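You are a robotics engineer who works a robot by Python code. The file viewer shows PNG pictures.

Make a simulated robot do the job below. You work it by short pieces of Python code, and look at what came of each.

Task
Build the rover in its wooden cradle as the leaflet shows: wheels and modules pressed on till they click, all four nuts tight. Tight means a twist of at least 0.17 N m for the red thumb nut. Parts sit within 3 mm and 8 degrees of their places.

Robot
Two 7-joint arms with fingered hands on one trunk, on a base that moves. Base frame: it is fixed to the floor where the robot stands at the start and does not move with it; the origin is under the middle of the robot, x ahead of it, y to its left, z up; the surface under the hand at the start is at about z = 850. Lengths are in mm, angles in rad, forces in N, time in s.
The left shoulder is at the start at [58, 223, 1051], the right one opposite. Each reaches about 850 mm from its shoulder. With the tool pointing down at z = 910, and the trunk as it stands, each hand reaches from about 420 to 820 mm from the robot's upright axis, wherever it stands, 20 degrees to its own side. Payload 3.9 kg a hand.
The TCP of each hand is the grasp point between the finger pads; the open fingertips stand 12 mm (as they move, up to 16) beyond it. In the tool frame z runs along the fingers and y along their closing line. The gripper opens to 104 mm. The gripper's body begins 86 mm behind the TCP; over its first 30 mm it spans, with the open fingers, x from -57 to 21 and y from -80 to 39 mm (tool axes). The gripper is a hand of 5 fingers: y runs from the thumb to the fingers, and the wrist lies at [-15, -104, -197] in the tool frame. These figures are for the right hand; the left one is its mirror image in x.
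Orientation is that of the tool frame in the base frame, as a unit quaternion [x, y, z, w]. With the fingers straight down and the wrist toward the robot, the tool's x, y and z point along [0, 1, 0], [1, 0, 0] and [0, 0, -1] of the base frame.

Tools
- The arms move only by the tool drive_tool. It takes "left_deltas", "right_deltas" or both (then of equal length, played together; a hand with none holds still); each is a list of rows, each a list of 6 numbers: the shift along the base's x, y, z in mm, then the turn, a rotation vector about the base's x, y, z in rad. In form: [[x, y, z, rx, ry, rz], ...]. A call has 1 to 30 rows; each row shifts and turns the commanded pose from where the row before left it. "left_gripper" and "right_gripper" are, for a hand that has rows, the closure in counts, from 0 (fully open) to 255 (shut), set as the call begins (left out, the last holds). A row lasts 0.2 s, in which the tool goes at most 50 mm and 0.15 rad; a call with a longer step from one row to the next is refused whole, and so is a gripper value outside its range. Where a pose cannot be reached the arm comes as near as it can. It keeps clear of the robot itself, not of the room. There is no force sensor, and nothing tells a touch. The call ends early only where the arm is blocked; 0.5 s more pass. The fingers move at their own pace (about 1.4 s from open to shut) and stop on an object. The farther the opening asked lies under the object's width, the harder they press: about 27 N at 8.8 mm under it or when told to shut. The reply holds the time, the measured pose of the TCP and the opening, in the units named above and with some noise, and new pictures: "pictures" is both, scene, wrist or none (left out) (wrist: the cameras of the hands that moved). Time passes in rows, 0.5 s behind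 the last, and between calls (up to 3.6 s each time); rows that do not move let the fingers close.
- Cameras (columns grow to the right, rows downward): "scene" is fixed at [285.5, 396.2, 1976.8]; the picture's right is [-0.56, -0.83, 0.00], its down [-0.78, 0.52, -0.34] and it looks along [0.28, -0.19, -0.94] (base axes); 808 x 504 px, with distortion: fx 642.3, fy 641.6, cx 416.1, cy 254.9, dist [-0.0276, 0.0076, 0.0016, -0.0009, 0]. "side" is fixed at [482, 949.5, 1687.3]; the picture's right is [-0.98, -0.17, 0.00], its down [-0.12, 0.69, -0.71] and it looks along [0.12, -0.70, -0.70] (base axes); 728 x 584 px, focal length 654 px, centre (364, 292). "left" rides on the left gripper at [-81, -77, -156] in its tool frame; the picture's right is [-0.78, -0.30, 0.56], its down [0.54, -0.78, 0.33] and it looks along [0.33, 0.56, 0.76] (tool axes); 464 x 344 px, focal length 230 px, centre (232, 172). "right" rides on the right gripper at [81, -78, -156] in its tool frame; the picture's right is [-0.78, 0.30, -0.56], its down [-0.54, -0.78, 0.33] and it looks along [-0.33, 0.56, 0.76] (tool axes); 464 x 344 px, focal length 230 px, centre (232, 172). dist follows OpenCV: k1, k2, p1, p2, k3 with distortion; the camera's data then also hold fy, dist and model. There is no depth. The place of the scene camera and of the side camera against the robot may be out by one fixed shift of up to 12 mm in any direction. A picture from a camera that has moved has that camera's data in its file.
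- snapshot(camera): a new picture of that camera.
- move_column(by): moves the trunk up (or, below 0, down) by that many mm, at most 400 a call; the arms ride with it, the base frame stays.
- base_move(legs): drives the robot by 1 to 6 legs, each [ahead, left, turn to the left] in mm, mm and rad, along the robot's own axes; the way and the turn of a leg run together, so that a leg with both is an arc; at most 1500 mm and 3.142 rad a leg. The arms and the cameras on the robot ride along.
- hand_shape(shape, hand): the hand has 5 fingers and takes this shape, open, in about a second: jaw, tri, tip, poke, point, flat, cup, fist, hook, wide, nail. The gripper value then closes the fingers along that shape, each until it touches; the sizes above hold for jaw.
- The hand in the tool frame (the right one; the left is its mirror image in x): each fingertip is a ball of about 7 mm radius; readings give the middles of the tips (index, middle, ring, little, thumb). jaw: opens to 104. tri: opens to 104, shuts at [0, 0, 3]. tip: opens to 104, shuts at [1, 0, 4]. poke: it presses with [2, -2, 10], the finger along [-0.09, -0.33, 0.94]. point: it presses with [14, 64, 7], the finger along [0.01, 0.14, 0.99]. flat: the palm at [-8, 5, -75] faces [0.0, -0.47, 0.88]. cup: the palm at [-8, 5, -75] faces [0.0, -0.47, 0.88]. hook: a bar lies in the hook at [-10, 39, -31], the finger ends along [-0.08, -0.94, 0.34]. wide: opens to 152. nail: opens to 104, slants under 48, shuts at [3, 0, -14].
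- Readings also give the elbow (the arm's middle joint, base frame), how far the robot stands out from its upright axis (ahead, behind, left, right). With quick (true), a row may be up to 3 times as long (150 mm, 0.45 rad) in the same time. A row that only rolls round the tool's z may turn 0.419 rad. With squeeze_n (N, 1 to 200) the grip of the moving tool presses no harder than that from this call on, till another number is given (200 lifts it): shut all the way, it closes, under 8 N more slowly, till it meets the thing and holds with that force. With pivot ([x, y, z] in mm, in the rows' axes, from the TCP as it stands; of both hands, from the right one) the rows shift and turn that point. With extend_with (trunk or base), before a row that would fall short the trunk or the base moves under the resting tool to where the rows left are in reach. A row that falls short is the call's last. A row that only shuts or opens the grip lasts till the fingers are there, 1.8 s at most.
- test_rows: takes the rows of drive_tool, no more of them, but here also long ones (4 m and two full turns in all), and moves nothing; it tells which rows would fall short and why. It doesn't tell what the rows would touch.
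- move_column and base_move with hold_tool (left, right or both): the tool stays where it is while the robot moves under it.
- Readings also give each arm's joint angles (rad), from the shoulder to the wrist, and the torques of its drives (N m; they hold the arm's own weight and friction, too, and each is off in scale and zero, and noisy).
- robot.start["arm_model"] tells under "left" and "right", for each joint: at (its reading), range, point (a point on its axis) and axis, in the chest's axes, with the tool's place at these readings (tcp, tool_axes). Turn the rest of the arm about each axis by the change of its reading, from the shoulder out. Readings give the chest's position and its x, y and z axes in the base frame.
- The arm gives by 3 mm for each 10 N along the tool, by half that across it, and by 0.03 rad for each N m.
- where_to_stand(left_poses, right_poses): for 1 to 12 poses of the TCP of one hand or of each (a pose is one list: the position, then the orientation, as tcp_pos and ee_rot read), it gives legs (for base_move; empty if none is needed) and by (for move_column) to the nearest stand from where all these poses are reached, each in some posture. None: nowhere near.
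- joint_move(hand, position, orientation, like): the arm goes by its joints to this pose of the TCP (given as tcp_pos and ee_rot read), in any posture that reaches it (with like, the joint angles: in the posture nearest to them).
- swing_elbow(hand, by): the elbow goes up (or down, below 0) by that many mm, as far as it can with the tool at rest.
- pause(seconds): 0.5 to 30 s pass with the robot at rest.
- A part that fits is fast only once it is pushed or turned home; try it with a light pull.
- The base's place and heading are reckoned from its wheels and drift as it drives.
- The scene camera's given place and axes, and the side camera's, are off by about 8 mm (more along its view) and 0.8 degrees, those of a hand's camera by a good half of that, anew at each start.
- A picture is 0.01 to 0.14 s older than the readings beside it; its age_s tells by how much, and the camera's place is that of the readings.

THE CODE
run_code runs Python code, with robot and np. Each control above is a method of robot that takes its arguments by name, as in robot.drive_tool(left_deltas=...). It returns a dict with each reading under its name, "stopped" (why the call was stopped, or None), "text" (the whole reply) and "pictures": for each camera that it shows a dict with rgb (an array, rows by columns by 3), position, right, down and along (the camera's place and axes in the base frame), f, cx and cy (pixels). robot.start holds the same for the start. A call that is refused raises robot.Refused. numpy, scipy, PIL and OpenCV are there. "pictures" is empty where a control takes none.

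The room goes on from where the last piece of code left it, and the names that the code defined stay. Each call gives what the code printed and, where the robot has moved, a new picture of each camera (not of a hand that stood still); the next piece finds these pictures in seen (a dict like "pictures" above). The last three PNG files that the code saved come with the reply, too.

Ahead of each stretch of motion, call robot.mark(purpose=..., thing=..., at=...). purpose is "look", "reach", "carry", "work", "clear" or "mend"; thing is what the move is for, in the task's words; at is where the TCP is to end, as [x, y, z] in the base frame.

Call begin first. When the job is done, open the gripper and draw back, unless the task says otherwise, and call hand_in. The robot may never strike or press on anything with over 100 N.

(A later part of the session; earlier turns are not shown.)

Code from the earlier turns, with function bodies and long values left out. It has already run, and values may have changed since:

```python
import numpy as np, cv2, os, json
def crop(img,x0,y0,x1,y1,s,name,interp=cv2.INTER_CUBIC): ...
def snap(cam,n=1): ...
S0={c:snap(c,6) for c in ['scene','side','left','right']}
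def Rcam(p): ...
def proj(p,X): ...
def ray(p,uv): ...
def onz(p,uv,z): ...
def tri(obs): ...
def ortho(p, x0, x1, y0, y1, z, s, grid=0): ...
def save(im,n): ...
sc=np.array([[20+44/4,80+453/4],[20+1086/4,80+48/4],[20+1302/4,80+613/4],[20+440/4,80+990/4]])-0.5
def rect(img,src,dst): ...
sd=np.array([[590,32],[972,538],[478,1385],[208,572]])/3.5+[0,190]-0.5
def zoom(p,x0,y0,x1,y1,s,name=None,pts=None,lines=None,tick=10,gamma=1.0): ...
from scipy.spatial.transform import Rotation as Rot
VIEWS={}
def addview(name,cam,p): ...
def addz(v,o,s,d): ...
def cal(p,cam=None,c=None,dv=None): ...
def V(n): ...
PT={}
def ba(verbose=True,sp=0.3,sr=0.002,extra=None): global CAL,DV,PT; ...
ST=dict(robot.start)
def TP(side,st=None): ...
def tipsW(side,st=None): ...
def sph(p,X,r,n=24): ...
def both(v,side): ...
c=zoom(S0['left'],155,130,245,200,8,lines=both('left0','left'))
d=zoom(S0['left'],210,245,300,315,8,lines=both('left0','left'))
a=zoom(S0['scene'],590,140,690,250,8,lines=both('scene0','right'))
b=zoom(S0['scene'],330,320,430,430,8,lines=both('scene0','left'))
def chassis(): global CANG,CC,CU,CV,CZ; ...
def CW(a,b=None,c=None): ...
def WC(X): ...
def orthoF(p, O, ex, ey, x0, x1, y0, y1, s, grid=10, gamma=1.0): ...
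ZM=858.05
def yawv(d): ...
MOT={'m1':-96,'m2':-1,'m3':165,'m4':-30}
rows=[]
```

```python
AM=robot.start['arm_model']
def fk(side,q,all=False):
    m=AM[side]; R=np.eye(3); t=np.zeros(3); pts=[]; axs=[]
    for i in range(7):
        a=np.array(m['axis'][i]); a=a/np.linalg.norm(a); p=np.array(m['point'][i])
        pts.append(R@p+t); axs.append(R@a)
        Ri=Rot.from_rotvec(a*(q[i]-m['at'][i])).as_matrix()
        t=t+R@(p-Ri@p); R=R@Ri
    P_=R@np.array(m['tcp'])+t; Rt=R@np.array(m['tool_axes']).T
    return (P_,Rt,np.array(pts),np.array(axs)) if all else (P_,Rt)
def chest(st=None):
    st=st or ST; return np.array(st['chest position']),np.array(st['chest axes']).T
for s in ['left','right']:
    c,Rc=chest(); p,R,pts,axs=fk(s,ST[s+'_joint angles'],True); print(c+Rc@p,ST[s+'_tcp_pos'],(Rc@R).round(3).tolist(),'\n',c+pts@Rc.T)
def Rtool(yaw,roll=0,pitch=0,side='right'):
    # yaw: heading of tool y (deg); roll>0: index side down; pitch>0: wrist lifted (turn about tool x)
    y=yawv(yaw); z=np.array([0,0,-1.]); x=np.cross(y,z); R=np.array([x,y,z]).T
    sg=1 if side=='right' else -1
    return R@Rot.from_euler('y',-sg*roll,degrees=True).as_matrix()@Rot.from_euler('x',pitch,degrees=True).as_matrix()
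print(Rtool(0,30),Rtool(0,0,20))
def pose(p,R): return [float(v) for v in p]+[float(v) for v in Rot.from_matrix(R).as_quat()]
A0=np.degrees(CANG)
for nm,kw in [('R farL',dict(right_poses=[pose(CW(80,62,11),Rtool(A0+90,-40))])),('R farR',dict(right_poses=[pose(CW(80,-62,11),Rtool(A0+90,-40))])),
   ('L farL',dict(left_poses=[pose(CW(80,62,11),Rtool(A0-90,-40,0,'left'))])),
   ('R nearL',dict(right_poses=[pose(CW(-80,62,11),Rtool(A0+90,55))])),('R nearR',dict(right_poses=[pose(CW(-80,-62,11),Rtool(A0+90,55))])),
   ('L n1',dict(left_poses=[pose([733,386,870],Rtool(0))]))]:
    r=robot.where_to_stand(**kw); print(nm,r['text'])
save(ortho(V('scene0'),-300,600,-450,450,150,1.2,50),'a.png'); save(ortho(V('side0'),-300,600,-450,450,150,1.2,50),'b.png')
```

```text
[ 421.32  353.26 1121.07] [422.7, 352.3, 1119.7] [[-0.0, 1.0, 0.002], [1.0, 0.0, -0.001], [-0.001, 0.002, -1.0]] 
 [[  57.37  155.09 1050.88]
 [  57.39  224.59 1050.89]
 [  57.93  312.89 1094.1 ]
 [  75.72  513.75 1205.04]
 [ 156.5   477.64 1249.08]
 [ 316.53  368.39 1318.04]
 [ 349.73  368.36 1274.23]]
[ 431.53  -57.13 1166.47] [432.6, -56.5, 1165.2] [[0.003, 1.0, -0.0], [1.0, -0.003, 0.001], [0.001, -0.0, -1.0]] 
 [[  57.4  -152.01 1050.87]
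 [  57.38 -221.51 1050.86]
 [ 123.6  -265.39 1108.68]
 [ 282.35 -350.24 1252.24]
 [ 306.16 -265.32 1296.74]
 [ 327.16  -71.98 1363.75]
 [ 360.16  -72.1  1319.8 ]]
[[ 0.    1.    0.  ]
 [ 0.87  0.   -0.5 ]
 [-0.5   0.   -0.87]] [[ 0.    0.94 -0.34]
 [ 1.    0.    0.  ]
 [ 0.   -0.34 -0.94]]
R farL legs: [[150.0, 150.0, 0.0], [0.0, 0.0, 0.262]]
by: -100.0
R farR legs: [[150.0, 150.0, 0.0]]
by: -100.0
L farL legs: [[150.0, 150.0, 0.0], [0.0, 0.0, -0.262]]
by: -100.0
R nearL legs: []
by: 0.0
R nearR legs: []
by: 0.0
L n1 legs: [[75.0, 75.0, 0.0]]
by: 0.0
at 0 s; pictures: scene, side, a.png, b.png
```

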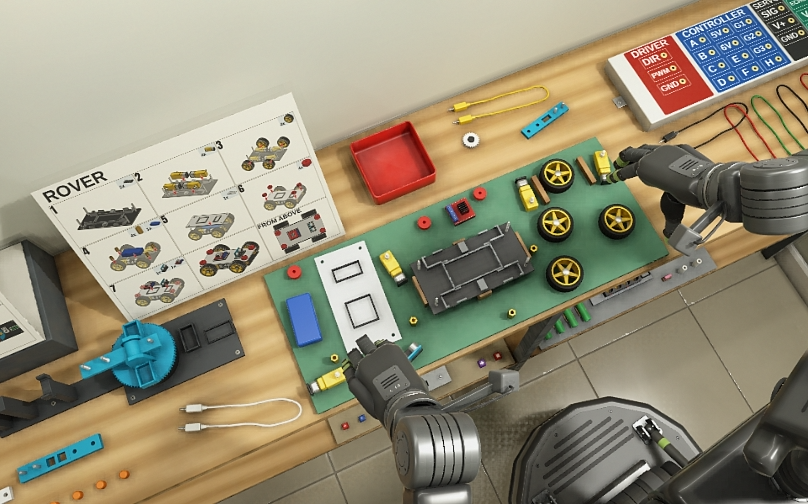

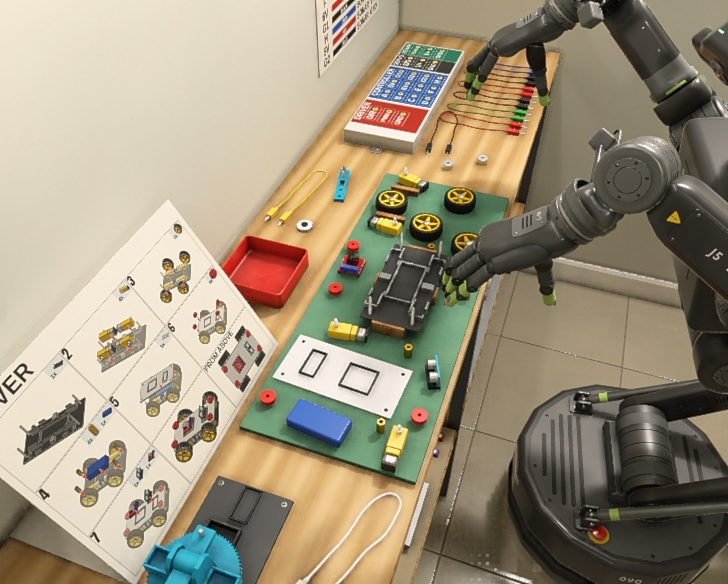

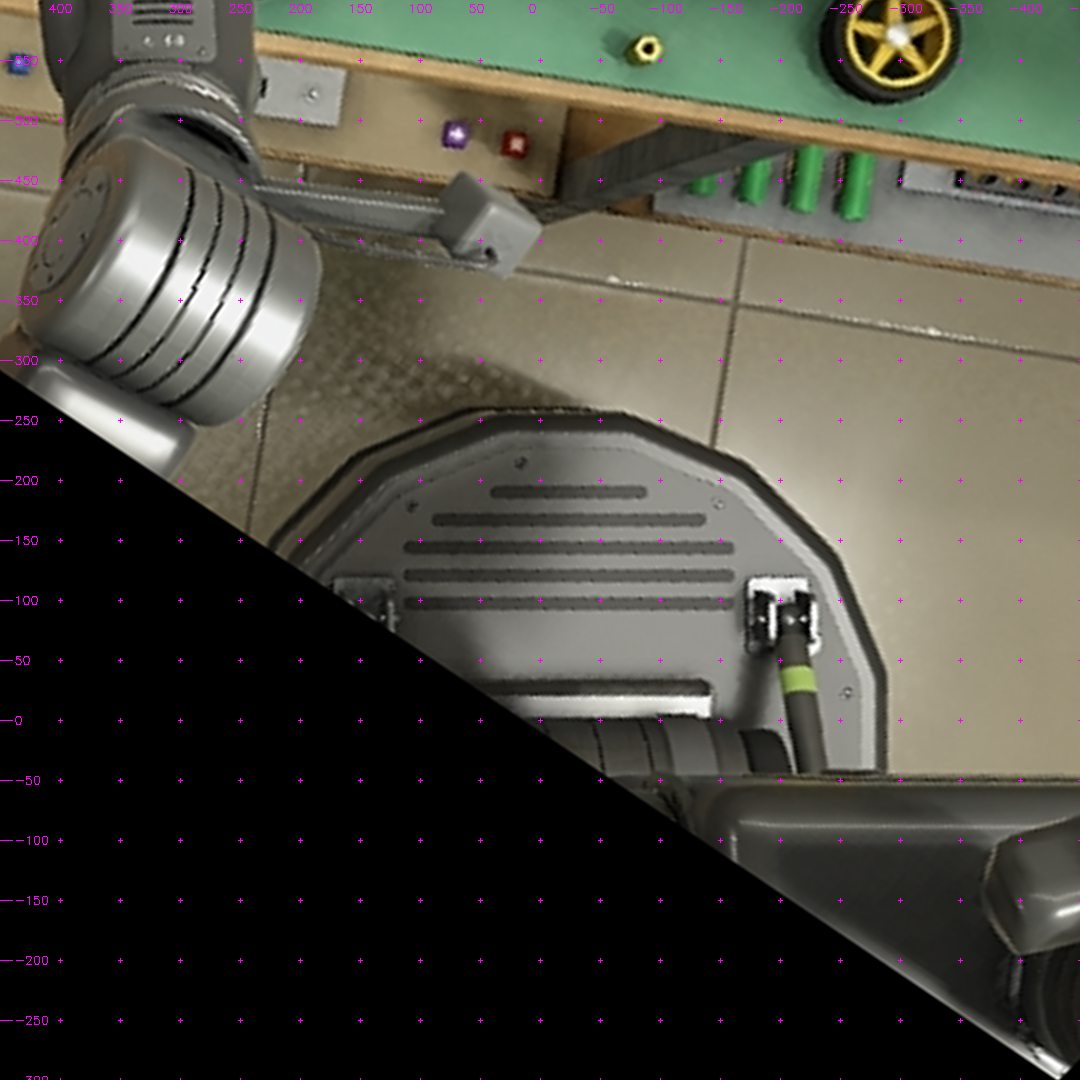

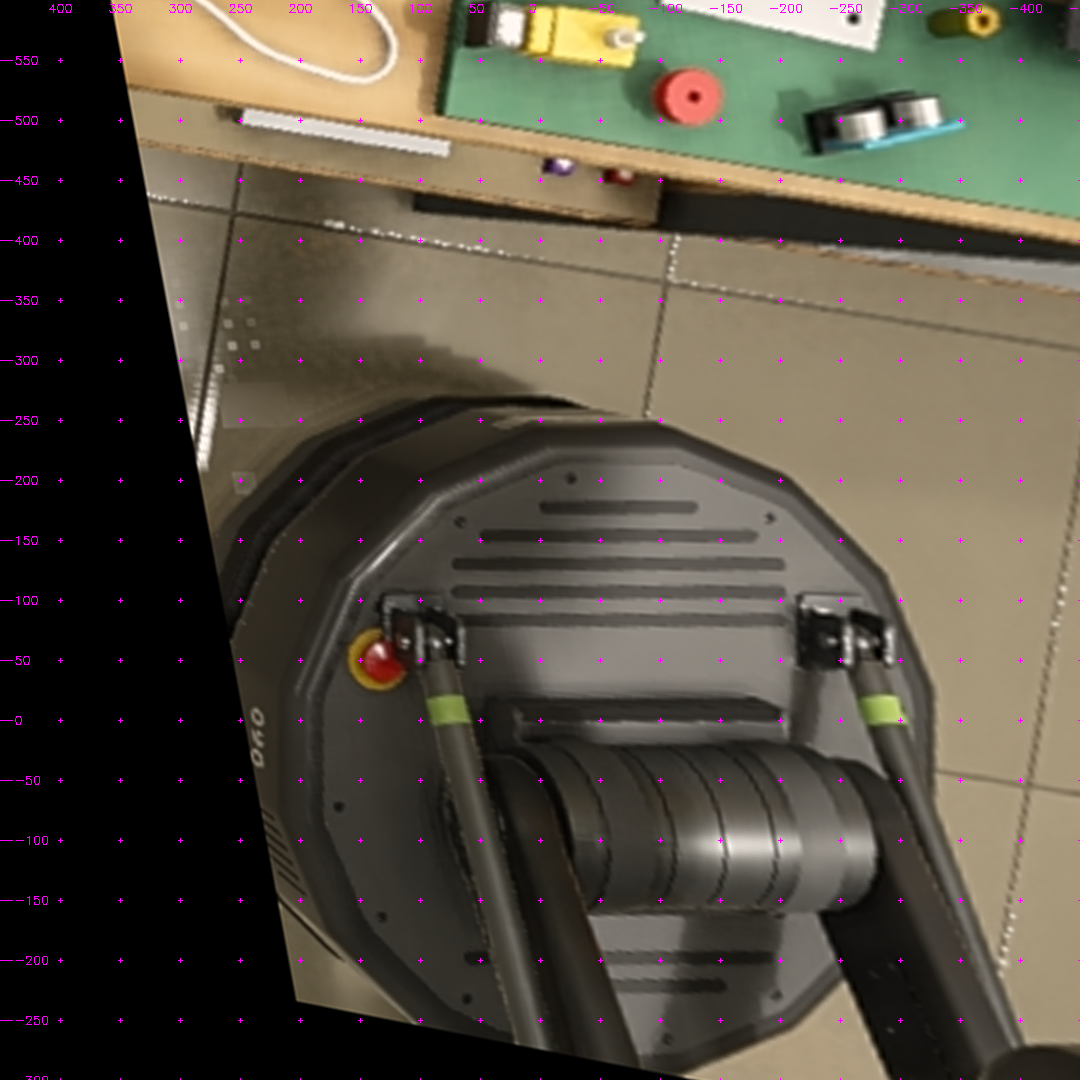

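```python
sV,dV,lV,rV=V('scene0'),V('side0'),V('left0'),V('right0')
def z4(o,s,q): return np.array(o,float)+np.array(q,float)/s
print('leaf TR',tri([(sV,sc[1]),(dV,sd[0])])); print('leaf BR',tri([(sV,sc[2]),(dV,sd[1]),(lV,z4((215,10),6,(390,507))),(rV,z4((0,30),7,(535,68)))]))
print('leaf TL',tri([(sV,sc[0]),(lV,z4((70,0),6,(62,505)))])); print('leaf BL',onz(dV,sd[2],852))
print('tray top NL',tri([(rV,z4((0,30),7,(835,135))),(lV,z4((215,10),6,(520,285)))]))
print('tray top NR',tri([(rV,z4((0,30),7,(1140,425))),(lV,z4((215,10),6,(868,48)))]))
print('tray far',onz(sV,[[350,148],[409,121]],892))
print('wall foot',onz(sV,[[318,148],[480,91],[600,49]],851))
# strips
for nm,a,b,c in [('A far',(232,360),(868,283),(215,418)),('A near',(328,527),(770,415),(430,462)),('B far',(549,228),(1117,492),(337,200)),('B near',(652,395),(1040,640),(543,238))]:
    print(nm,tri([(sV,z4((500,125),7,a)),(rV,z4((90,130),8,b)),(dV,z4((350,160),8,c))]))
ims=[]
for O,vs in [((645,418,ZM+18),['scene0','side0','left0']),((490,295,ZM+5),['scene0','side0','left0']),((665,72,ZM+6),['scene0','side0','right0'])]:
    ims.append(np.hstack([orthoF(V(v),O,[0,-1,0],[1,0,0],-50,50,-55 if O[0]==645 else -35,55 if O[0]==645 else 35,5) for v in vs]))
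save(np.vstack(ims),'a.png')
ims=[]
for w in ['w1','w2']:
    ims.append(np.hstack([orthoF(V(v),PT[w],[0,-1,0],[1,0,0],-50,50,-45,45,5) for v in ['scene0','side0','right0']]))
save(np.vstack(ims),'b.png')
```

```text
leaf TR (array([ 898.  ,  243.88, 1114.22]), [array([0.3, 0.5]), array([-0.5, -0.3])])
leaf BR (array([753.69, 266.5 , 853.58]), [array([ 0.4, -0.1]), array([-0.3,  0.2]), array([0.2, 0.1]), array([-0.3, -0.4])])
leaf TL (array([ 967.33,  655.27, 1110.  ]), [array([ 0.1, -0.1]), array([-0. ,  0.1])])
leaf BL [[817.62 677.32 852.  ]]
tray top NL (array([771.54, 186.89, 888.23]), [array([-0.2,  0.4]), array([-0.3, -0.3])])
tray top NR (array([746.55,  67.68, 894.94]), [array([ 0.2, -0.5]), array([0.4, 0.4])])
tray far [[882.01 172.97 892.  ]
 [869.    46.94 892.  ]]
wall foot [[ 939.84  216.89  851.  ]
 [ 869.31 -126.54  851.  ]
 [ 813.94 -398.31  851.  ]]
A far (array([645.41, -88.03, 872.38]), [array([0. , 0.3]), array([ 0.3, -0.2]), array([0. , 0.1])])
A near (array([590.63, -78.64, 874.35]), [array([0.3, 0.2]), array([-0.1, -0.1]), array([-0.3, -0.1])])
B far (array([ 629.52, -184.51,  873.7 ]), [array([-0.2,  0.1]), array([-0. ,  0.2]), array([-0.1, -0.2])])
B near (array([ 574.05, -176.45,  874.39]), [array([ 0.2, -0.4]), array([-0.4,  0. ]), array([ 0., -0.])])
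at 0 s; pictures: a.png, b.png
```

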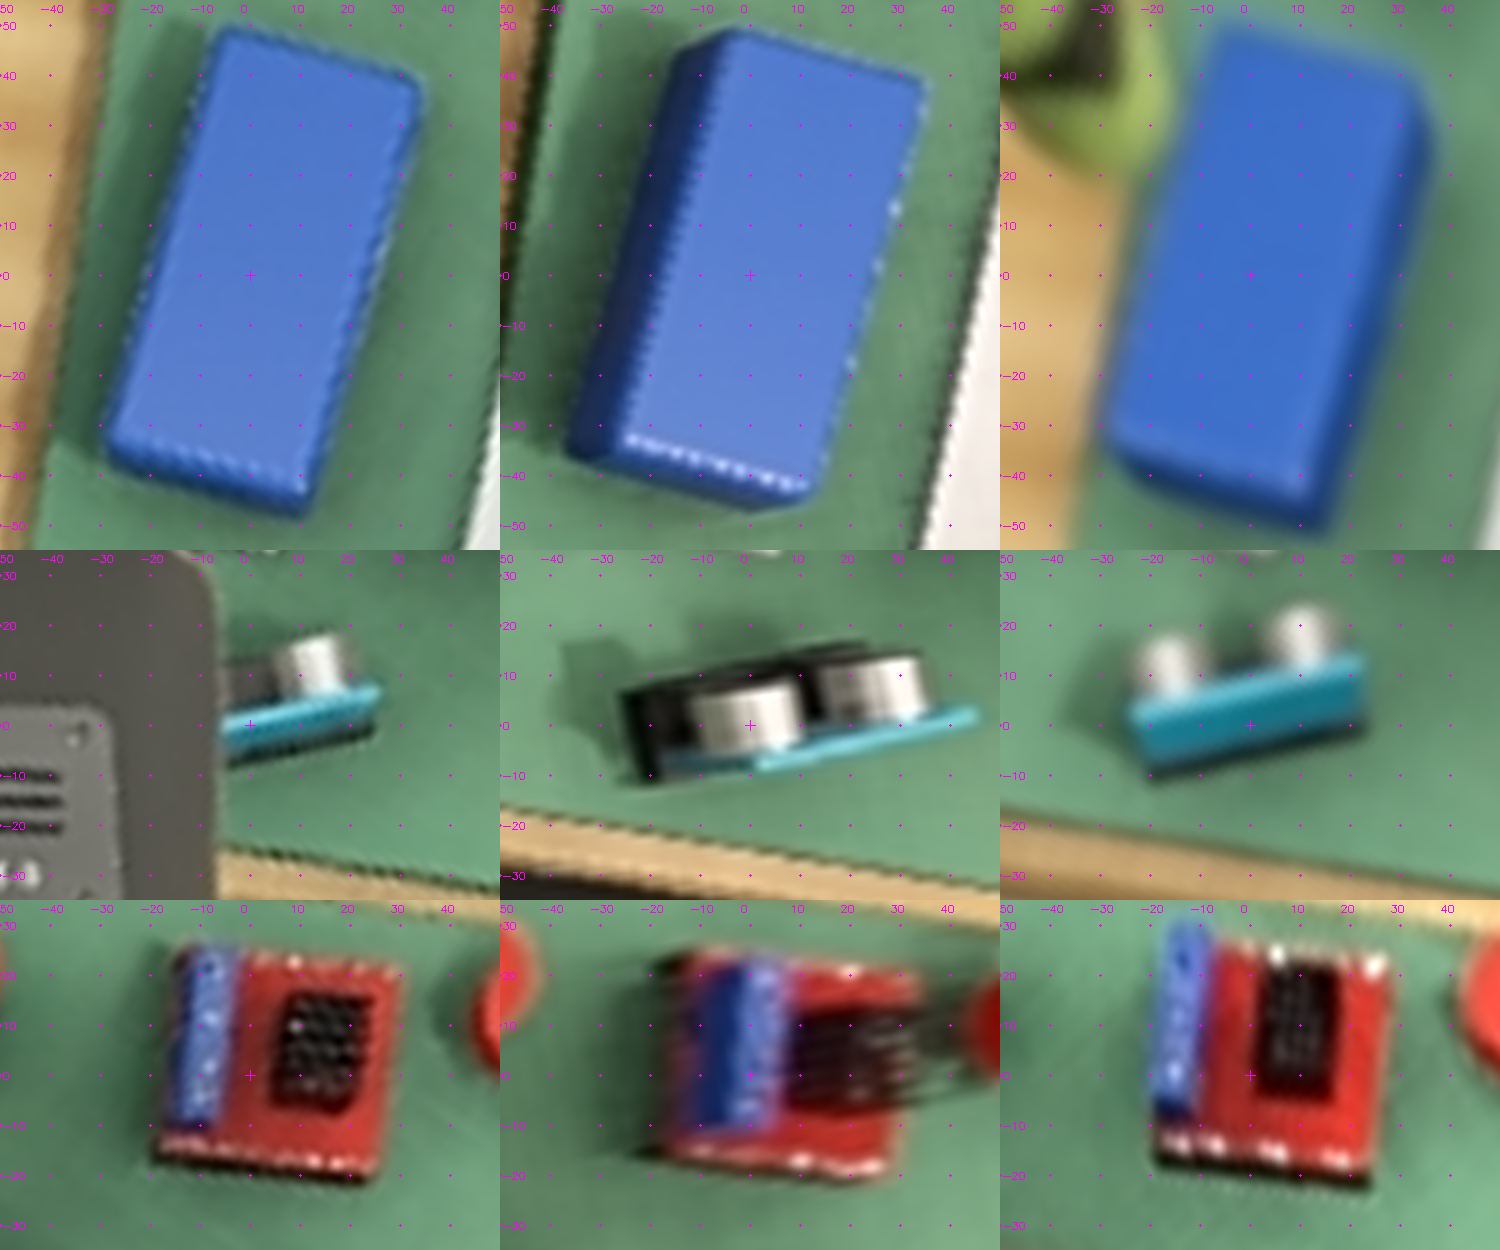

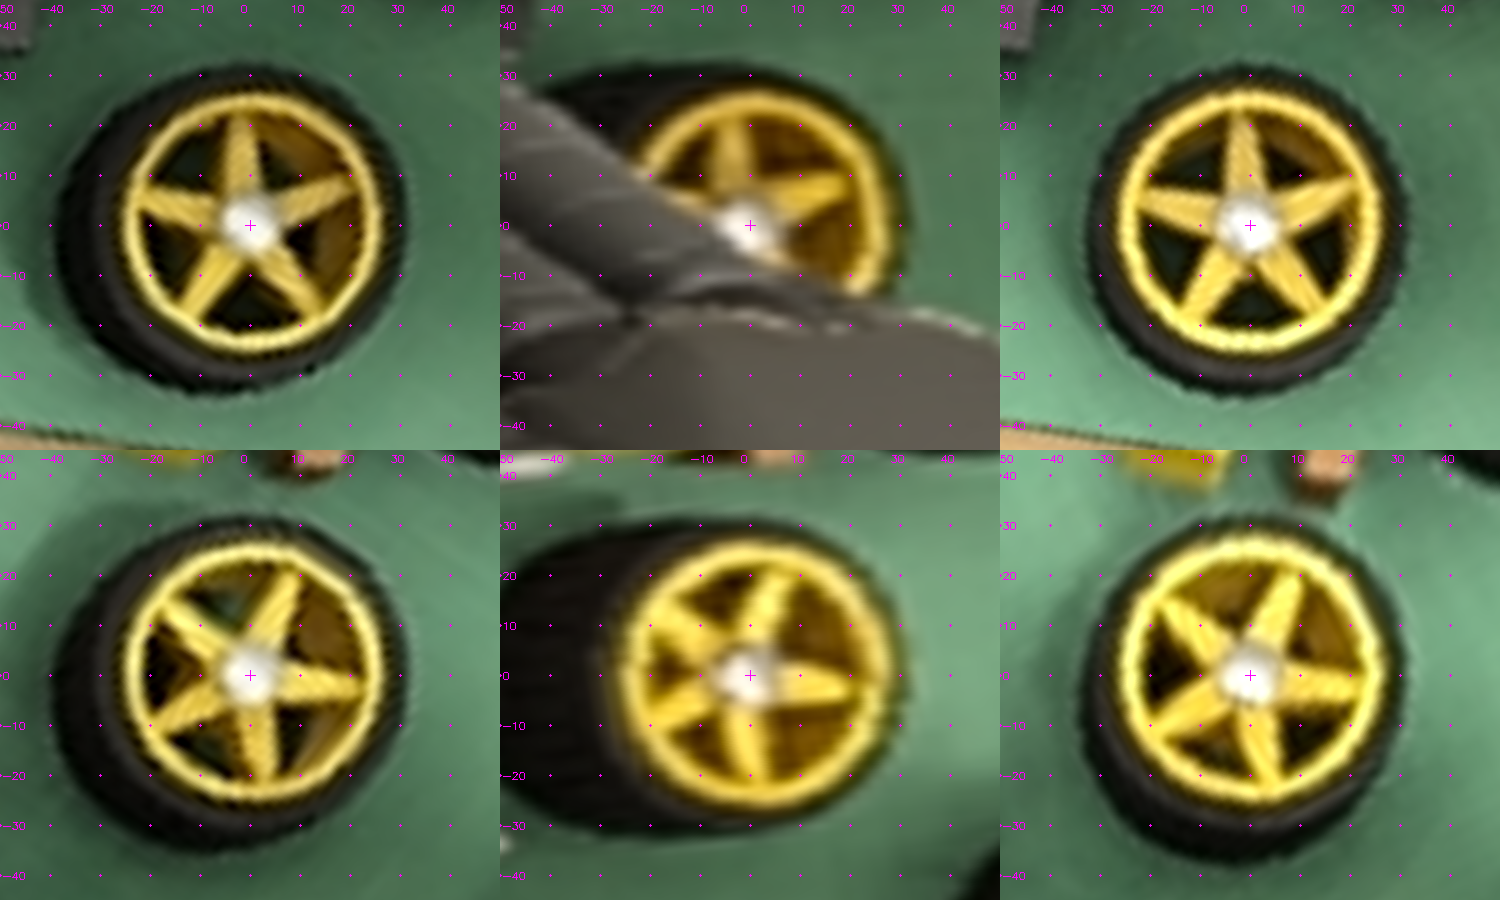

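```python
from scipy.spatial.transform import Slerp
from scipy.interpolate import PchipInterpolator
CMD={s:TP(s) for s in ['left','right']}
LOG=[]
def upd(r):
    for k,v in r.items():
        if k not in('pictures','text'): ST[k]=v
    LOG.append({k:v for k,v in r.items() if k not in('pictures','text')}); return r
def path(p0,R0,wps,v=42.,w=0.125,ease=True,n=None,vend=None):
    """smooth path through waypoints [(p,R),...]; v mm/row, w rad/row"""
    Ps=np.array([p0]+[q[0] for q in wps],float); Rs=Rot.from_matrix(np.array([R0]+[q[1] for q in wps]))
    seg=np.maximum(np.linalg.norm(np.diff(Ps,axis=0),axis=1)/v,(Rs[1:]*Rs[:-1].inv()).magnitude()/w)
    seg=np.maximum(seg,[q[2] if len(q)>2 else 1e-3 for q in wps])
    T=np.r_[0,np.cumsum(seg)]; sl=Slerp(T,Rs); pi=PchipInterpolator(T,Ps) if len(T)>2 else (lambda t:Ps[0]+np.outer(t/T[-1],Ps[1]-Ps[0]))
    N=n or max(1,int(np.ceil(T[-1]+(1.0 if ease and T[-1]>1.5 else 0))))
    while True:
        wgt=np.ones(N)
        if ease and N>2: wgt[0]=0.55; wgt[-1]=0.45
        t=np.r_[0,np.cumsum(wgt)]/wgt.sum()*T[-1]; t[-1]=T[-1]; t=np.clip(t,0,T[-1])
        P_=pi(t); R_=sl(t)
        rows=np.hstack([np.diff(P_,axis=0),(R_[1:]*R_[:-1].inv()).as_rotvec()])
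        if np.linalg.norm(rows[:,:3],axis=1).max()<=49.5 and np.linalg.norm(rows[:,3:],axis=1).max()<=0.149: break
        N+=1
    return rows,P_,R_.as_matrix()
def cnt(width): return int(np.clip(round(255*(1-width/104.)),0,255))
def report(side):
    p,R=TP(side); pc,Rc=CMD[side]
    print(f"{side} t={ST['time_s']} tcp",p,'err',p-pc,'rot err deg',np.degrees(Rot.from_matrix(R@Rc.T).as_rotvec()),'w',ST[side+'_width'],'stopped',ST['stopped'])
def play(d,grip=None,sq=None,rep=True,**kw):
    """d: side -> rows"""
    N=max(len(r) for r in d.values()); d={s:np.vstack([r,np.zeros((N-len(r),6))]) for s,r in d.items()}
    for i in range(0,N,30):
        a={s+'_deltas':r[i:i+30].tolist() for s,r in d.items()}
        if i==0:
            for s,g in (grip or {}).items(): a[s+'_gripper']=int(g)
            if sq is not None: a['squeeze_n']=sq
        r=upd(robot.drive_tool(**a,**kw))
        for s,rows in d.items():
            p,R=CMD[s]
            for row in rows[i:i+30]: p=p+row[:3]; R=Rot.from_rotvec(row[3:]).as_matrix()@R
            CMD[s]=(p,R)
        if r['stopped']: print('STOPPED',r['text']); break
    if rep:
        for s in d: report(s)
    return r
def go(side,wps,grip=None,sq=None,rep=True,**kw):
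    return play({side:path(*CMD[side],wps,**kw)[0]},None if grip is None else {side:grip},sq,rep)
def grip(side,g,sq=None,n=1): return play({side:np.zeros((n,6))},{side:g},sq)
def test(side,wps,start=None):
    p,R=start or CMD[side]; rows=[]
    for q in wps:
        rows.append(list(map(float,np.r_[q[0]-p,Rot.from_matrix(q[1]@R.T).as_rotvec()]))); p,R=np.array(q[0],float),q[1]
    r=robot.test_rows(**{side+'_deltas':rows}); return r
def ik(side,p,R,q0,ch=None,iters=60):
    c,Rc=ch or chest(); pt=Rc.T@(np.array(p)-c); Rt=Rc.T@R; q=np.array(q0,float); lim=np.array(AM[side]['range'])
    for it in range(iters):
        P_,R_,pts,axs=fk(side,q,True); e=np.r_[(pt-P_)/300,Rot.from_matrix(Rt@R_.T).as_rotvec()]
        if np.abs(e).max()<3e-4: break
        J=np.vstack([np.cross(axs,P_-pts).T/300,axs.T]); Wt=np.clip(np.minimum(q-lim[:,0],lim[:,1]-q)/0.4,0.02,1)
        dq=Wt*(J.T@np.linalg.solve((J*Wt)@J.T+2e-3*np.eye(6),e)); q=np.clip(q+dq*min(1,0.3/np.abs(dq).max()),lim[:,0],lim[:,1])
    return q,np.linalg.norm(e[:3])*300,np.linalg.norm(e[3:]),c+pts@Rc.T
def simik(side,wps,start=None,q0=None,ch=None):
    p,R=start or CMD[side]; q=q0 if q0 is not None else ST[side+'_joint angles']
    for w_ in wps:
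        _,Ps,Rs=path(p,R,[w_])
        for p,R in zip(Ps,Rs): q,ep,er,pts=ik(side,p,R,q,ch)
        print(np.round(p),'q',q,'err %.1f %.3f'%(ep,er),'elbow',pts[3].round(),'wrist',pts[5].round())
    return q
e3=yawv(166); M3=np.array([602,-49,ZM])-e3*21.2
seq=[(M3+[0,-40,70],Rtool(-14,-40)),(M3+[0,0,12],Rtool(-14,-40)),(M3+[0,0,80],Rtool(-14,-30)),(CW(-85,65,50),Rtool(81,50)),(CW(-85,65,-14),Rtool(81,50)),(CW(-85,65,40),Rtool(A0,0)),(CW(-85,65,-8),Rtool(A0,0)),(CW(-39,-40,17),Rtool(A0,0))]
r=test('right',seq); print({k:v for k,v in r.items() if k!='pictures'})
simik('right',seq)
```

```text
{'stopped': None, 'text': 'every row is in reach\nright fingertips at the last pose, as now bent (base frame): [[573.0, 79.0, 899.0], [571.0, 62.0, 898.0], [568.0, 45.0, 902.0], [564.0, 31.0, 921.0], [456.0, 92.0, 900.0]]', 'every row is in reach': '', 'right fingertips at the last pose, as now bent (base frame)': [[573.0, 79.0, 899.0], [571.0, 62.0, 898.0], [568.0, 45.0, 902.0], [564.0, 31.0, 921.0], [456.0, 92.0, 900.0]]}
[623. -94. 928.] q [ 1.73  0.79 -1.51  1.77 -2.1   0.86 -1.49] err 0.0 0.000 elbow [ 301. -441. 1051.] wrist [ 488. -203. 1070.]
[623. -54. 870.] q [ 1.62  0.69 -1.54  1.75 -2.3   0.83 -1.34] err 0.0 0.000 elbow [ 321. -416. 1022.] wrist [ 488. -163. 1012.]
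[623. -54. 938.] q [ 1.83  0.61 -1.54  1.69 -2.07  1.07 -1.5 ] err 0.0 0.000 elbow [ 335. -394. 1078.] wrist [ 494. -137. 1101.]
[486. 195. 934.] q [ 2.18 -0.11 -1.88  1.76 -2.35  0.97 -2.53] err 0.1 0.000 elbow [ 353. -167. 1184.] wrist [ 330.  114. 1072.]
[486. 195. 870.] q [ 2.05 -0.15 -1.97  1.75 -2.52  0.99 -2.42] err 0.0 0.000 elbow [ 366. -156. 1142.] wrist [ 330.  114. 1008.]
[486. 195. 924.] q [ 1.89 -0.3  -1.51  1.26 -2.08  1.72 -1.48] err 0.0 0.000 elbow [ 360. -105. 1099.] wrist [ 381.  196. 1121.]
[486. 195. 876.] q [ 1.81 -0.3  -1.57  1.28 -2.14  1.67 -1.43] err 0.0 0.000 elbow [ 364. -106. 1073.] wrist [ 381.  196. 1073.]
[515.  84. 901.] q [ 1.84  0.05 -1.54  1.59 -2.11  1.68 -1.48] err 0.0 0.000 elbow [ 384. -216. 1086.] wrist [ 410.   85. 1098.]
at 0 s; pictures: scene, side
```

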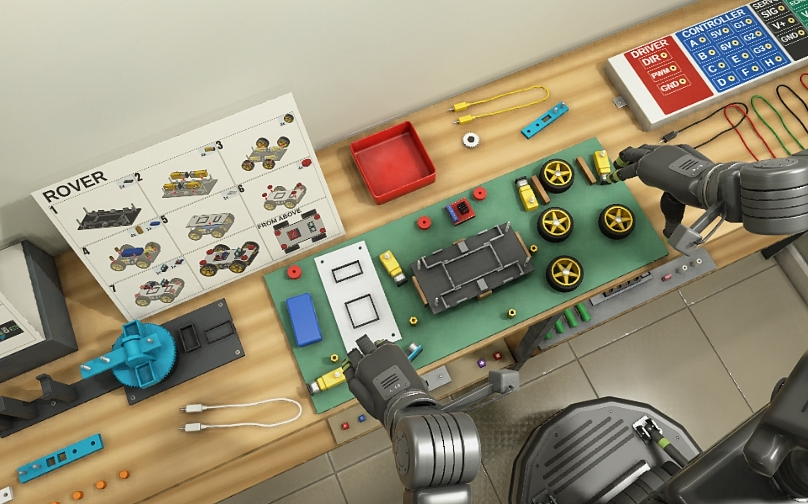

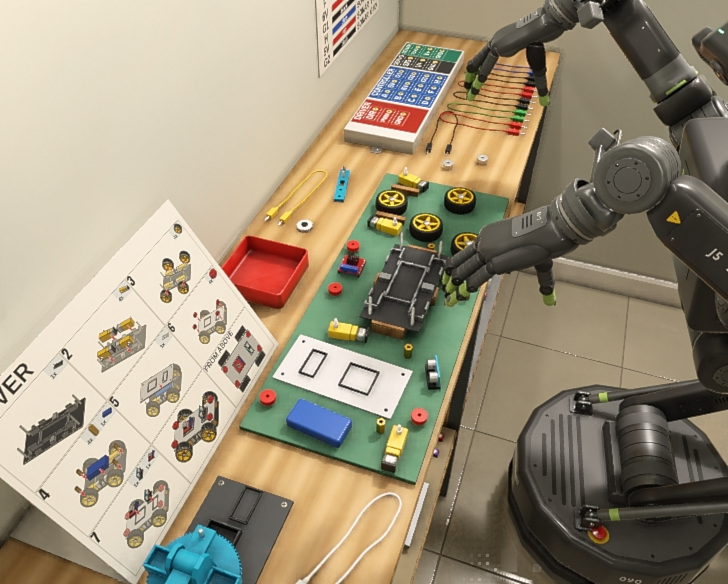

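```python
robot.mark(purpose="reach",thing="first motor",at=[606,-35,890])
r=upd(robot.hand_shape(shape='tri',hand='right')); print(r['text'])
```

```text
time_s: 0.9
left_tcp_pos: [422.6, 351.8, 1119.3]
left_ee_rot: [0.706, 0.708, -0.001, -0.001]
left_width: 103.7
left_shape: jaw
left_fingertips: [[-5.6, 58.7, 2.9], [11.1, 58.8, 3.9], [27.4, 60.3, 0.4], [43.3, 57.4, -18.8], [-0.1, -59.2, 1.5]]
left_joint angles: [0.152, 2.028, 0.613, 1.904, 1.881, -1.367, 0.576]
left_joint torques: [6.49, 11.08, 5.42, -2.93, -0.39, 0.65, 0.05]
left_elbow: [76.8, 511.1, 1204.8]
right_tcp_pos: [432.5, -57.0, 1165.4]
right_ee_rot: [0.707, 0.707, -0.001, -0.001]
right_width: 101.6
right_shape: tri
right_fingertips: [[8.6, 57.9, 2.8], [-8.6, 59.1, 3.9], [-24.6, -7.0, -50.1], [-36.9, -8.9, -56.6], [-0.4, -58.9, 2.4]]
right_joint angles: [2.456, 0.463, -1.389, 1.731, -1.471, 1.772, -1.857]
right_joint torques: [12.06, -0.41, 5.0, -3.08, -0.78, -0.26, -0.04]
right_elbow: [284.2, -352.5, 1251.2]
trunk travel left (down, up): [-175.0, 216.0]
robot x, y, heading: [-1.5, 0.1, 0.001]
stands out: [509.0, 424.0, 592.0, 416.0]
chest position: [18.8, 2.9, 1056.9]
chest axes: [[0.9859, -0.0002, -0.1674], [0.0, 1.0, -0.0013], [0.1674, 0.0013, 0.9859]]
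at 1 s; pictures: scene, side
```

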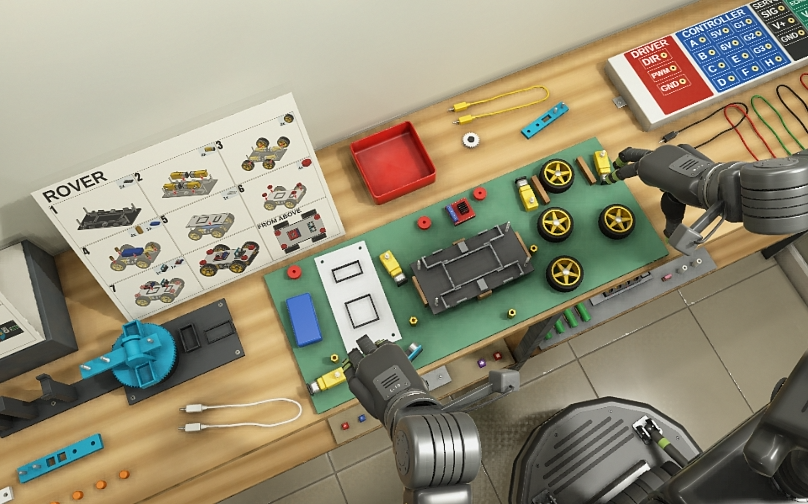

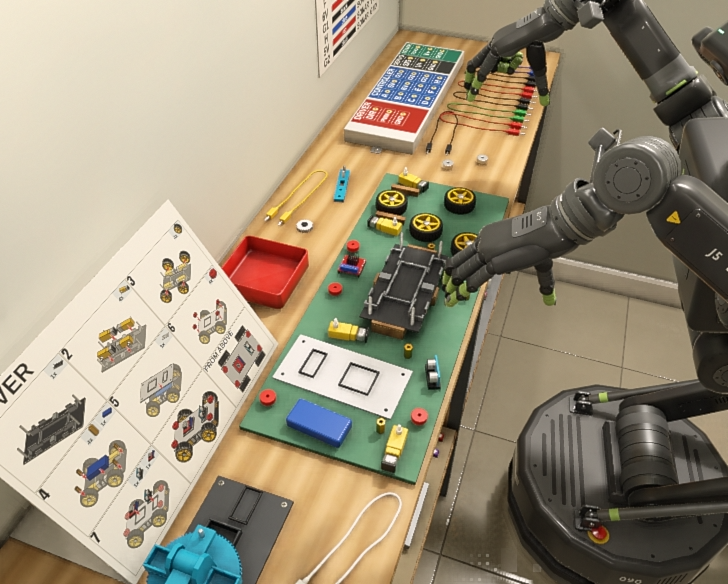

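```python
sh3=np.array([602.0,-49.0,ZM]); s3v=yawv(76)
H=sh3+11.8*s3v+[0,0,34.5+35]
wps=[(H+[-25,0,55],Rtool(62)),(H,Rtool(76))]
print(test('right',wps)['text'])
r=go('right',wps,grip=cnt(36))
def view(name,cam,n=4):
    p=snap(cam,n); addview(name,cam,p); VIEWS[name]['st']=dict(ST); return V(name)
v=view('r1','right')
print(ST['right_fingertips'],ST['right_joint angles'],ST['right_elbow'],ST['chest position'])
p,R=TP('right'); print((VIEWS['r1']['position']-p)@R)
def inview(v,names=None):
    out={}
    for k in (names or PT):
        if (PT[k]-v['position'])@v['along']>20:
            q=proj(v,PT[k])[0]
            if 0<=q[0]<v['rgb'].shape[1] and 0<=q[1]<v['rgb'].shape[0]: out[k]=q
    return out
zoom(v,0,0,464,344,3.4,'a.png',pts=inview(v),lines=[sph(v,X,7) for X in tipsW('right')]);
```

```text
right hand would fall short: row 1, 2 (row 1: joint 7 at its end (1 is at the shoulder); short by 35.0 mm and 0.175 rad; another posture of the arm reaches the last pose; with extend_with the robot looks for a place from which the rows are in reach)
right fingertips at the last pose, as now bent (base frame): [[610.0, 20.0, 925.0], [627.0, 16.0, 924.0], [627.0, -53.0, 978.0], [638.0, -57.0, 984.0], [590.0, -96.0, 926.0]]
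right t=4.0 tcp [ 558.9  -40.1 1015.4] err [-45.95  -2.55  87.85] rot err deg [  0.21  -0.14 -23.56] w 36.7 stopped None
[[9.2, 24.8, 4.5], [-9.5, 25.1, 3.9], [-25.1, -7.0, -55.5], [-36.7, -8.9, -62.1], [0.4, -26.0, 3.1]] [1.852, 0.501, -1.213, 1.524, -1.574, 1.34, -3.009] [353.7, -366.6, 1090.5] [20.7, 1.8, 1055.6]
[  80.61  -76.13 -154.39]
at 4 s; pictures: scene, right, side, a.png
```

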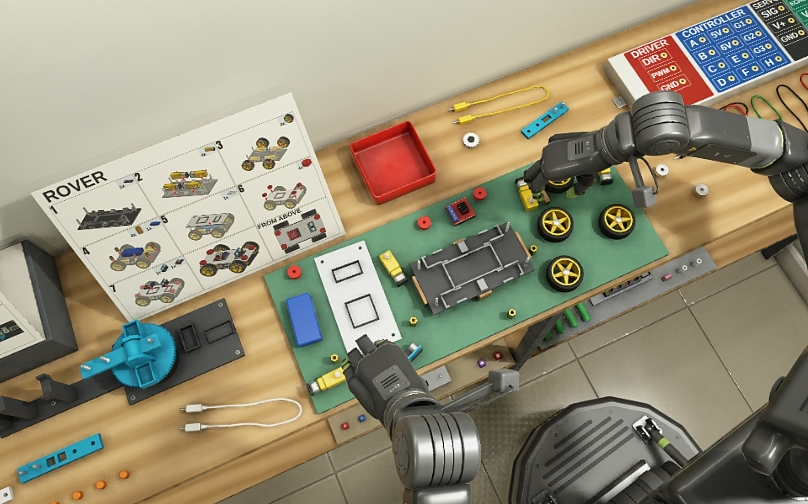

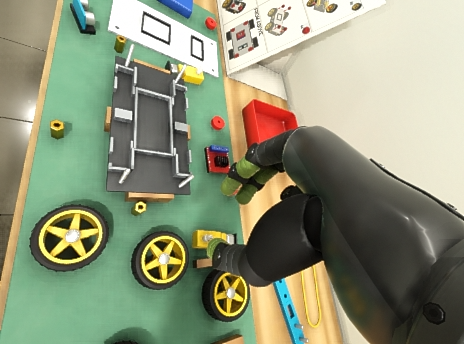

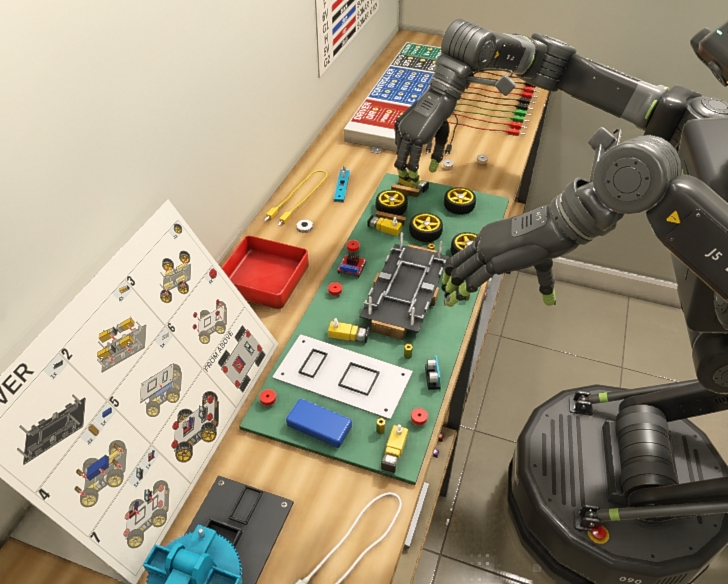

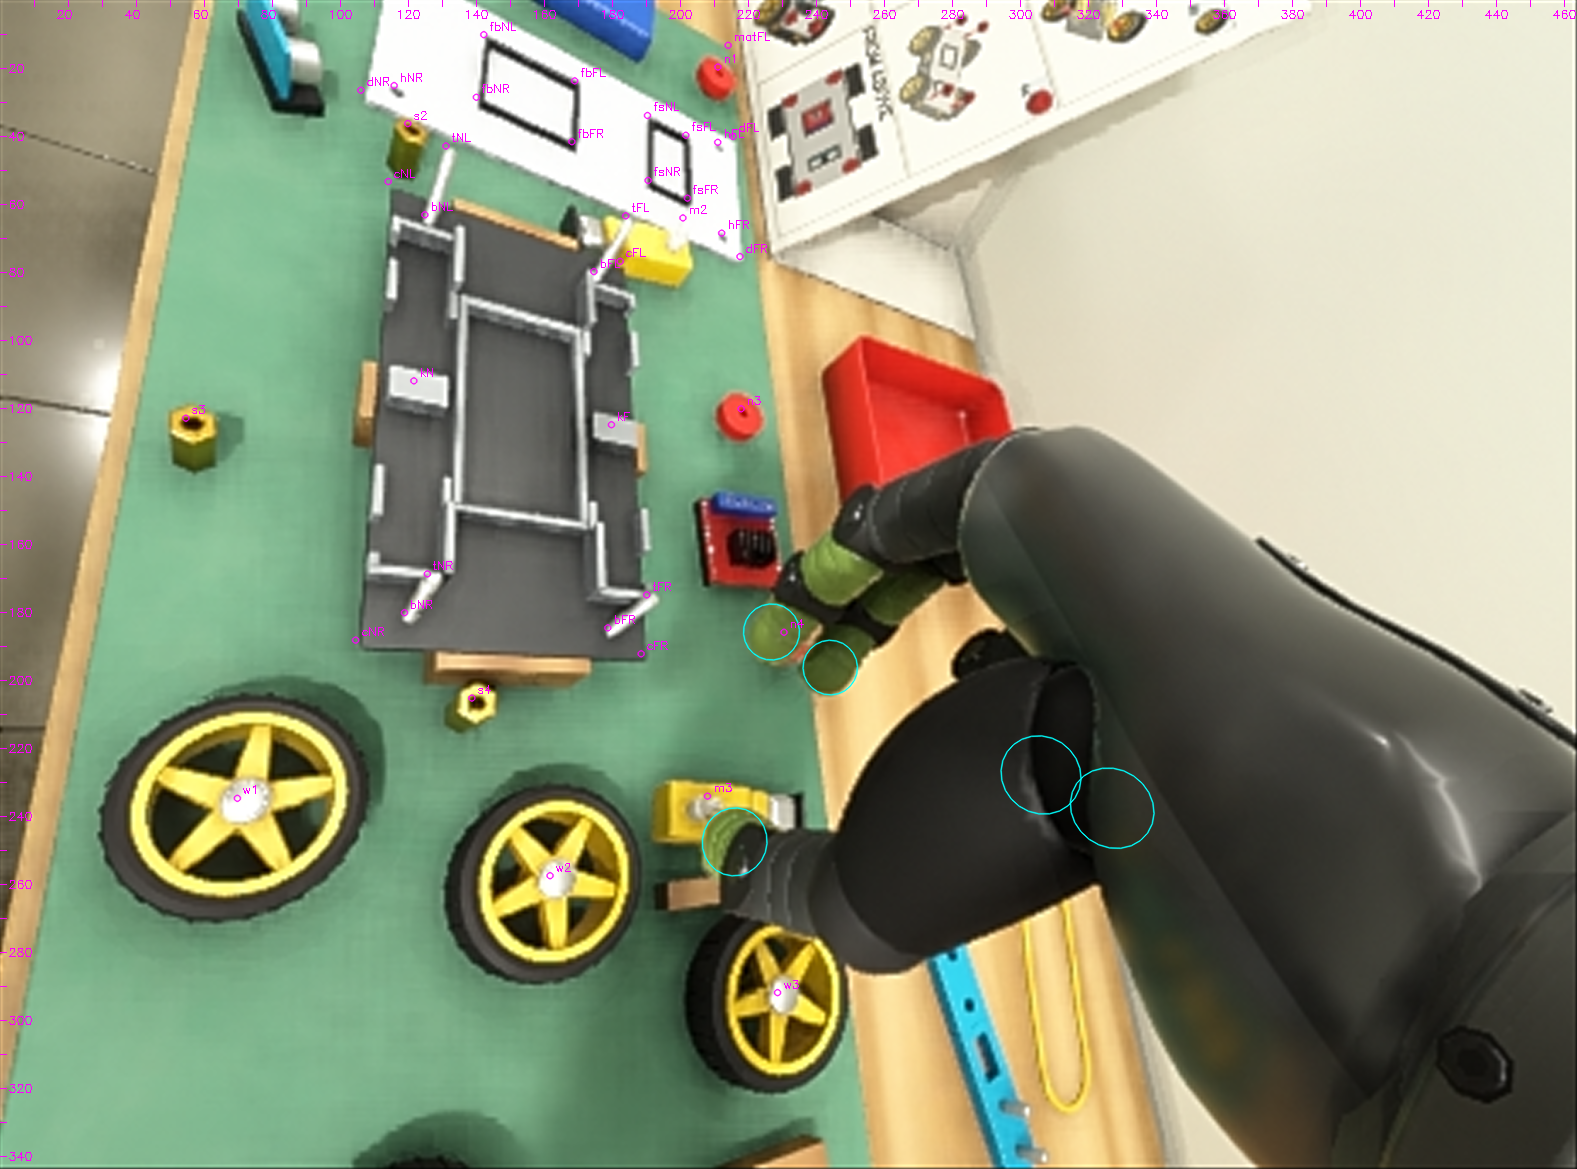

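```python
def resync(side):
    CMD[side]=TP(side)
resync('right')
def ok(side,wps,show=True):
    t=test(side,wps)['text'].split('\n')[0]
    good=t.startswith('every row')
    if not good and show: print('TEST:',t)
    return good
def rows_ok(side,rows):
    for i in [0]:
        rr=np.array(rows)
        if len(rr)>30:
            # merge pairs for the test
            k=int(np.ceil(len(rr)/30)); out=[]
            for j in range(0,len(rr),k):
                R=Rot.identity()
                for x in rr[j:j+k]: R=Rot.from_rotvec(x[3:])*R
                out.append(np.r_[rr[j:j+k,:3].sum(0),R.as_rotvec()])
            rr=np.array(out)
        t=robot.test_rows(**{side+'_deltas':rr.tolist()})['text'].split('\n')[0]
    return t
def go(side,wps,grip=None,sq=None,rep=True,check=True,**kw):
    rows=path(*CMD[side],wps,**kw)[0]
    if check:
        t=rows_ok(side,rows)
        if not t.startswith('every row'): raise RuntimeError('not moved: '+t)
    return play({side:rows},None if grip is None else {side:grip},sq,rep)
rng=np.random.default_rng(0)
def family(side,p,R,ch=None,n=24):
    """solutions with a natural shoulder, both wrist branches"""
    out=[]
    for i in range(n):
        sg=1 if side=='left' else -1
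        q0=[rng.uniform(0.3,2.6),rng.uniform(0,1.5),rng.uniform(-2,0.6),rng.uniform(1,2),rng.uniform(-2.5,2.5),rng.uniform(-1.5,1.5),rng.uniform(-2.5,2.5)]
        q,ep,er,pts=ik(side,p,R,q0,ch,40)
        if ep<1 and er<0.01: out.append((q,pts[3]))
    return out
def showfam(side,nm,p,R,ch=None,n=30):
    F=family(side,p,R,ch,n); print(nm)
    for br in (1,-1):
        G=sorted([f for f in F if np.sign(f[0][5])==br and f[1][2]>930],key=lambda f:f[1][2])
        for f in ([G[0],G[len(G)//2],G[-1]] if len(G)>2 else G): print('   ',br,f[0],'elbow',f[1].round())
showfam('right','m3 push',H,Rtool(76))
showfam('right','FL pocket',CW(39,40,17),Rtool(A0))
showfam('right','m4 grip',[590,-211,870],Rtool(60))
showfam('right','nearR wheel',CW(-80,-62,11),Rtool(A0+90,60))
showfam('right','wheel pick',PT['w1'],Rtool(0,-30))
chB=(np.array([160,117,1056.]),Rot.from_euler('z',-9,degrees=True).as_matrix()@chest()[1])
showfam('right','farR wheel',CW(80,-62,11),Rtool(A0+90,-40),chB)
showfam('right','wheel pick far',PT['w2'],Rtool(81,50),chB)
```

```text
m3 push
    1 [ 1.32 -0.09 -0.14  1.18 -2.41  1.93  2.37] elbow [ 364. -191.  933.]
    1 [ 1.67  0.38 -1.17  1.18 -1.44  1.34  2.58] elbow [ 370. -326. 1035.]
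    1 [ 2.35  0.17 -2.57  1.18  0.05  0.84  1.94] elbow [ 335. -266. 1222.]
    -1 [ 1.31 -0.14 -0.06  1.18  0.64 -1.96 -0.82] elbow [ 362. -176.  932.]
    -1 [ 1.38  0.11 -0.47  1.18  1.09 -1.75 -0.63] elbow [ 371. -250.  950.]
    -1 [ 1.98  0.41 -1.76  1.18  2.2  -1.04 -0.68] elbow [ 360. -335. 1120.]
FL pocket
    1 [ 1.74 -0.26 -1.38  0.94 -2.31  1.56 -1.84] elbow [ 371. -119. 1054.]
    1 [ 2.25 -0.4  -2.32  0.94 -1.25  1.04 -1.72] elbow [ 324.  -81. 1181.]
    1 [ 2.25 -0.4  -2.32  0.94 -1.25  1.04 -1.72] elbow [ 324.  -81. 1181.]
    -1 [ 1.45 -0.4  -0.82  0.94  0.17 -1.73  1.01] elbow [347. -81. 978.]
    -1 [ 1.85 -0.25 -1.56  0.94  1.03 -1.48  1.37] elbow [ 370. -122. 1083.]
    -1 [ 2.25 -0.4  -2.32  0.94  1.89 -1.04  1.42] elbow [ 324.  -81. 1182.]
m4 grip
    1 [ 1.62  0.85 -1.32  1.44 -1.37  1.14  2.63] elbow [ 289. -456. 1026.]
    1 [ 1.95  0.85 -1.84  1.44 -1.06  0.92  2.53] elbow [ 287. -455. 1093.]
    1 [ 2.35  0.63 -2.56  1.44 -0.34  0.66  2.11] elbow [ 292. -407. 1190.]
    -1 [ 1.25  0.68 -0.68  1.45  1.41 -1.48 -0.51] elbow [ 299. -418.  939.]
    -1 [ 1.68  0.86 -1.42  1.45  1.83 -1.1  -0.53] elbow [ 288. -458. 1038.]
    -1 [ 2.35  0.63 -2.56  1.45  2.81 -0.66 -1.04] elbow [ 292. -406. 1191.]
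nearR wheel
    1 [ 1.7   0.29 -1.69  2.21 -2.85  1.35 -2.81] elbow [ 378. -299. 1033.]
    -1 [ 1.35  0.28 -1.39  2.21  0.2  -1.44 -0.03] elbow [ 356. -296.  930.]
    -1 [ 1.76  0.29 -1.74  2.21  0.3  -1.33  0.39] elbow [ 379. -296. 1052.]
    -1 [ 2.37 -0.   -2.25  2.21  0.35 -1.09  1.12] elbow [ 331. -207. 1233.]
wheel pick
    1 [ 1.35  0.68 -1.16  2.24 -2.33  1.35 -1.51] elbow [ 309. -414.  957.]
    1 [ 2.49  0.44 -2.43  2.24 -2.47  0.57 -0.58] elbow [ 291. -349. 1244.]
    1 [ 2.6   0.3  -2.57  2.24 -2.67  0.47 -0.27] elbow [ 279. -309. 1278.]
    -1 [ 1.27  0.65 -1.06  2.24  0.8  -1.41  1.57] elbow [ 306. -406.  935.]
    -1 [ 1.37  0.68 -1.17  2.24  0.82 -1.34  1.64] elbow [ 309. -415.  959.]
    -1 [ 2.55  0.36 -2.51  2.24  0.57 -0.51  2.73] elbow [ 284. -327. 1264.]
farR wheel
    1 [ 1.35  0.01 -0.54  0.88 -1.6   2.01  2.67] elbow [ 470. -151.  941.]
    1 [ 1.77  0.21 -1.71  0.88 -0.55  1.56  2.43] elbow [ 475. -211. 1058.]
    1 [ 2.08  0.02 -2.56  0.88  0.27  1.5   2.05] elbow [ 475. -156. 1142.]
    -1 [ 1.37  0.05 -0.64  0.88  1.64 -1.95 -0.47] elbow [ 470. -162.  948.]
    -1 [ 1.48  0.15 -0.99  0.88  1.95 -1.8  -0.5 ] elbow [ 473. -192.  978.]
    -1 [ 1.75  0.22 -1.64  0.88  2.53 -1.57 -0.69] elbow [ 475. -212. 1051.]
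wheel pick far
at 4 s; pictures: none, as the robot has not moved
```

```python
zoom(v,95,0,235,130,9,'a.png'); zoom(v,40,100,245,310,6.5,'b.png');
q0=np.array(ST['right_joint angles']); Pj=np.array([602,-38,1000.]); q1,ep,er,pts=ik('right',Pj,Rtool(76),[2.0,0.4,-1.5,1.2,1.9,-1.2,-0.6]); print(q1,ep,er,pts[3])
c,Rc=chest()
for t in np.linspace(0,1,9):
    p,R=fk('right',q0+(q1-q0)*t); p=c+Rc@p; R=Rc@R; print(p.round(),(p+R@[81,-78,-156]).round(),R[:,2])
```

```text
[ 1.96  0.38 -1.47  1.1   2.02 -1.28 -0.59] 0.007722889810927457 3.326935148185414e-05 [ 362.8  -326.19 1118.82]
[ 558.  -40. 1016.] [ 446.  -53. 1171.] [ 0.  0. -1.]
[ 515.   52. 1083.] [ 466.  -43. 1243.] [-0.35  0.54 -0.76]
[ 517.   91. 1193.] [ 525.  -71. 1296.] [-0.51  0.85 -0.14]
[ 580.   72. 1287.] [ 602. -119. 1293.] [-0.27  0.8   0.53]
[ 679.   17. 1309.] [ 654. -156. 1230.] [0.29 0.48 0.83]
[ 759.  -39. 1246.] [ 651. -163. 1147.] [0.83 0.09 0.55]
[ 774.  -66. 1134.] [ 601. -141. 1095.] [ 0.98 -0.13 -0.12]
[ 713.  -60. 1035.] [ 540. -111. 1103.] [ 0.64 -0.12 -0.76]
[ 602.  -38. 1000.] [ 505.  -94. 1156.] [-0.  0. -1.]
at 4 s; pictures: a.png, b.png
```

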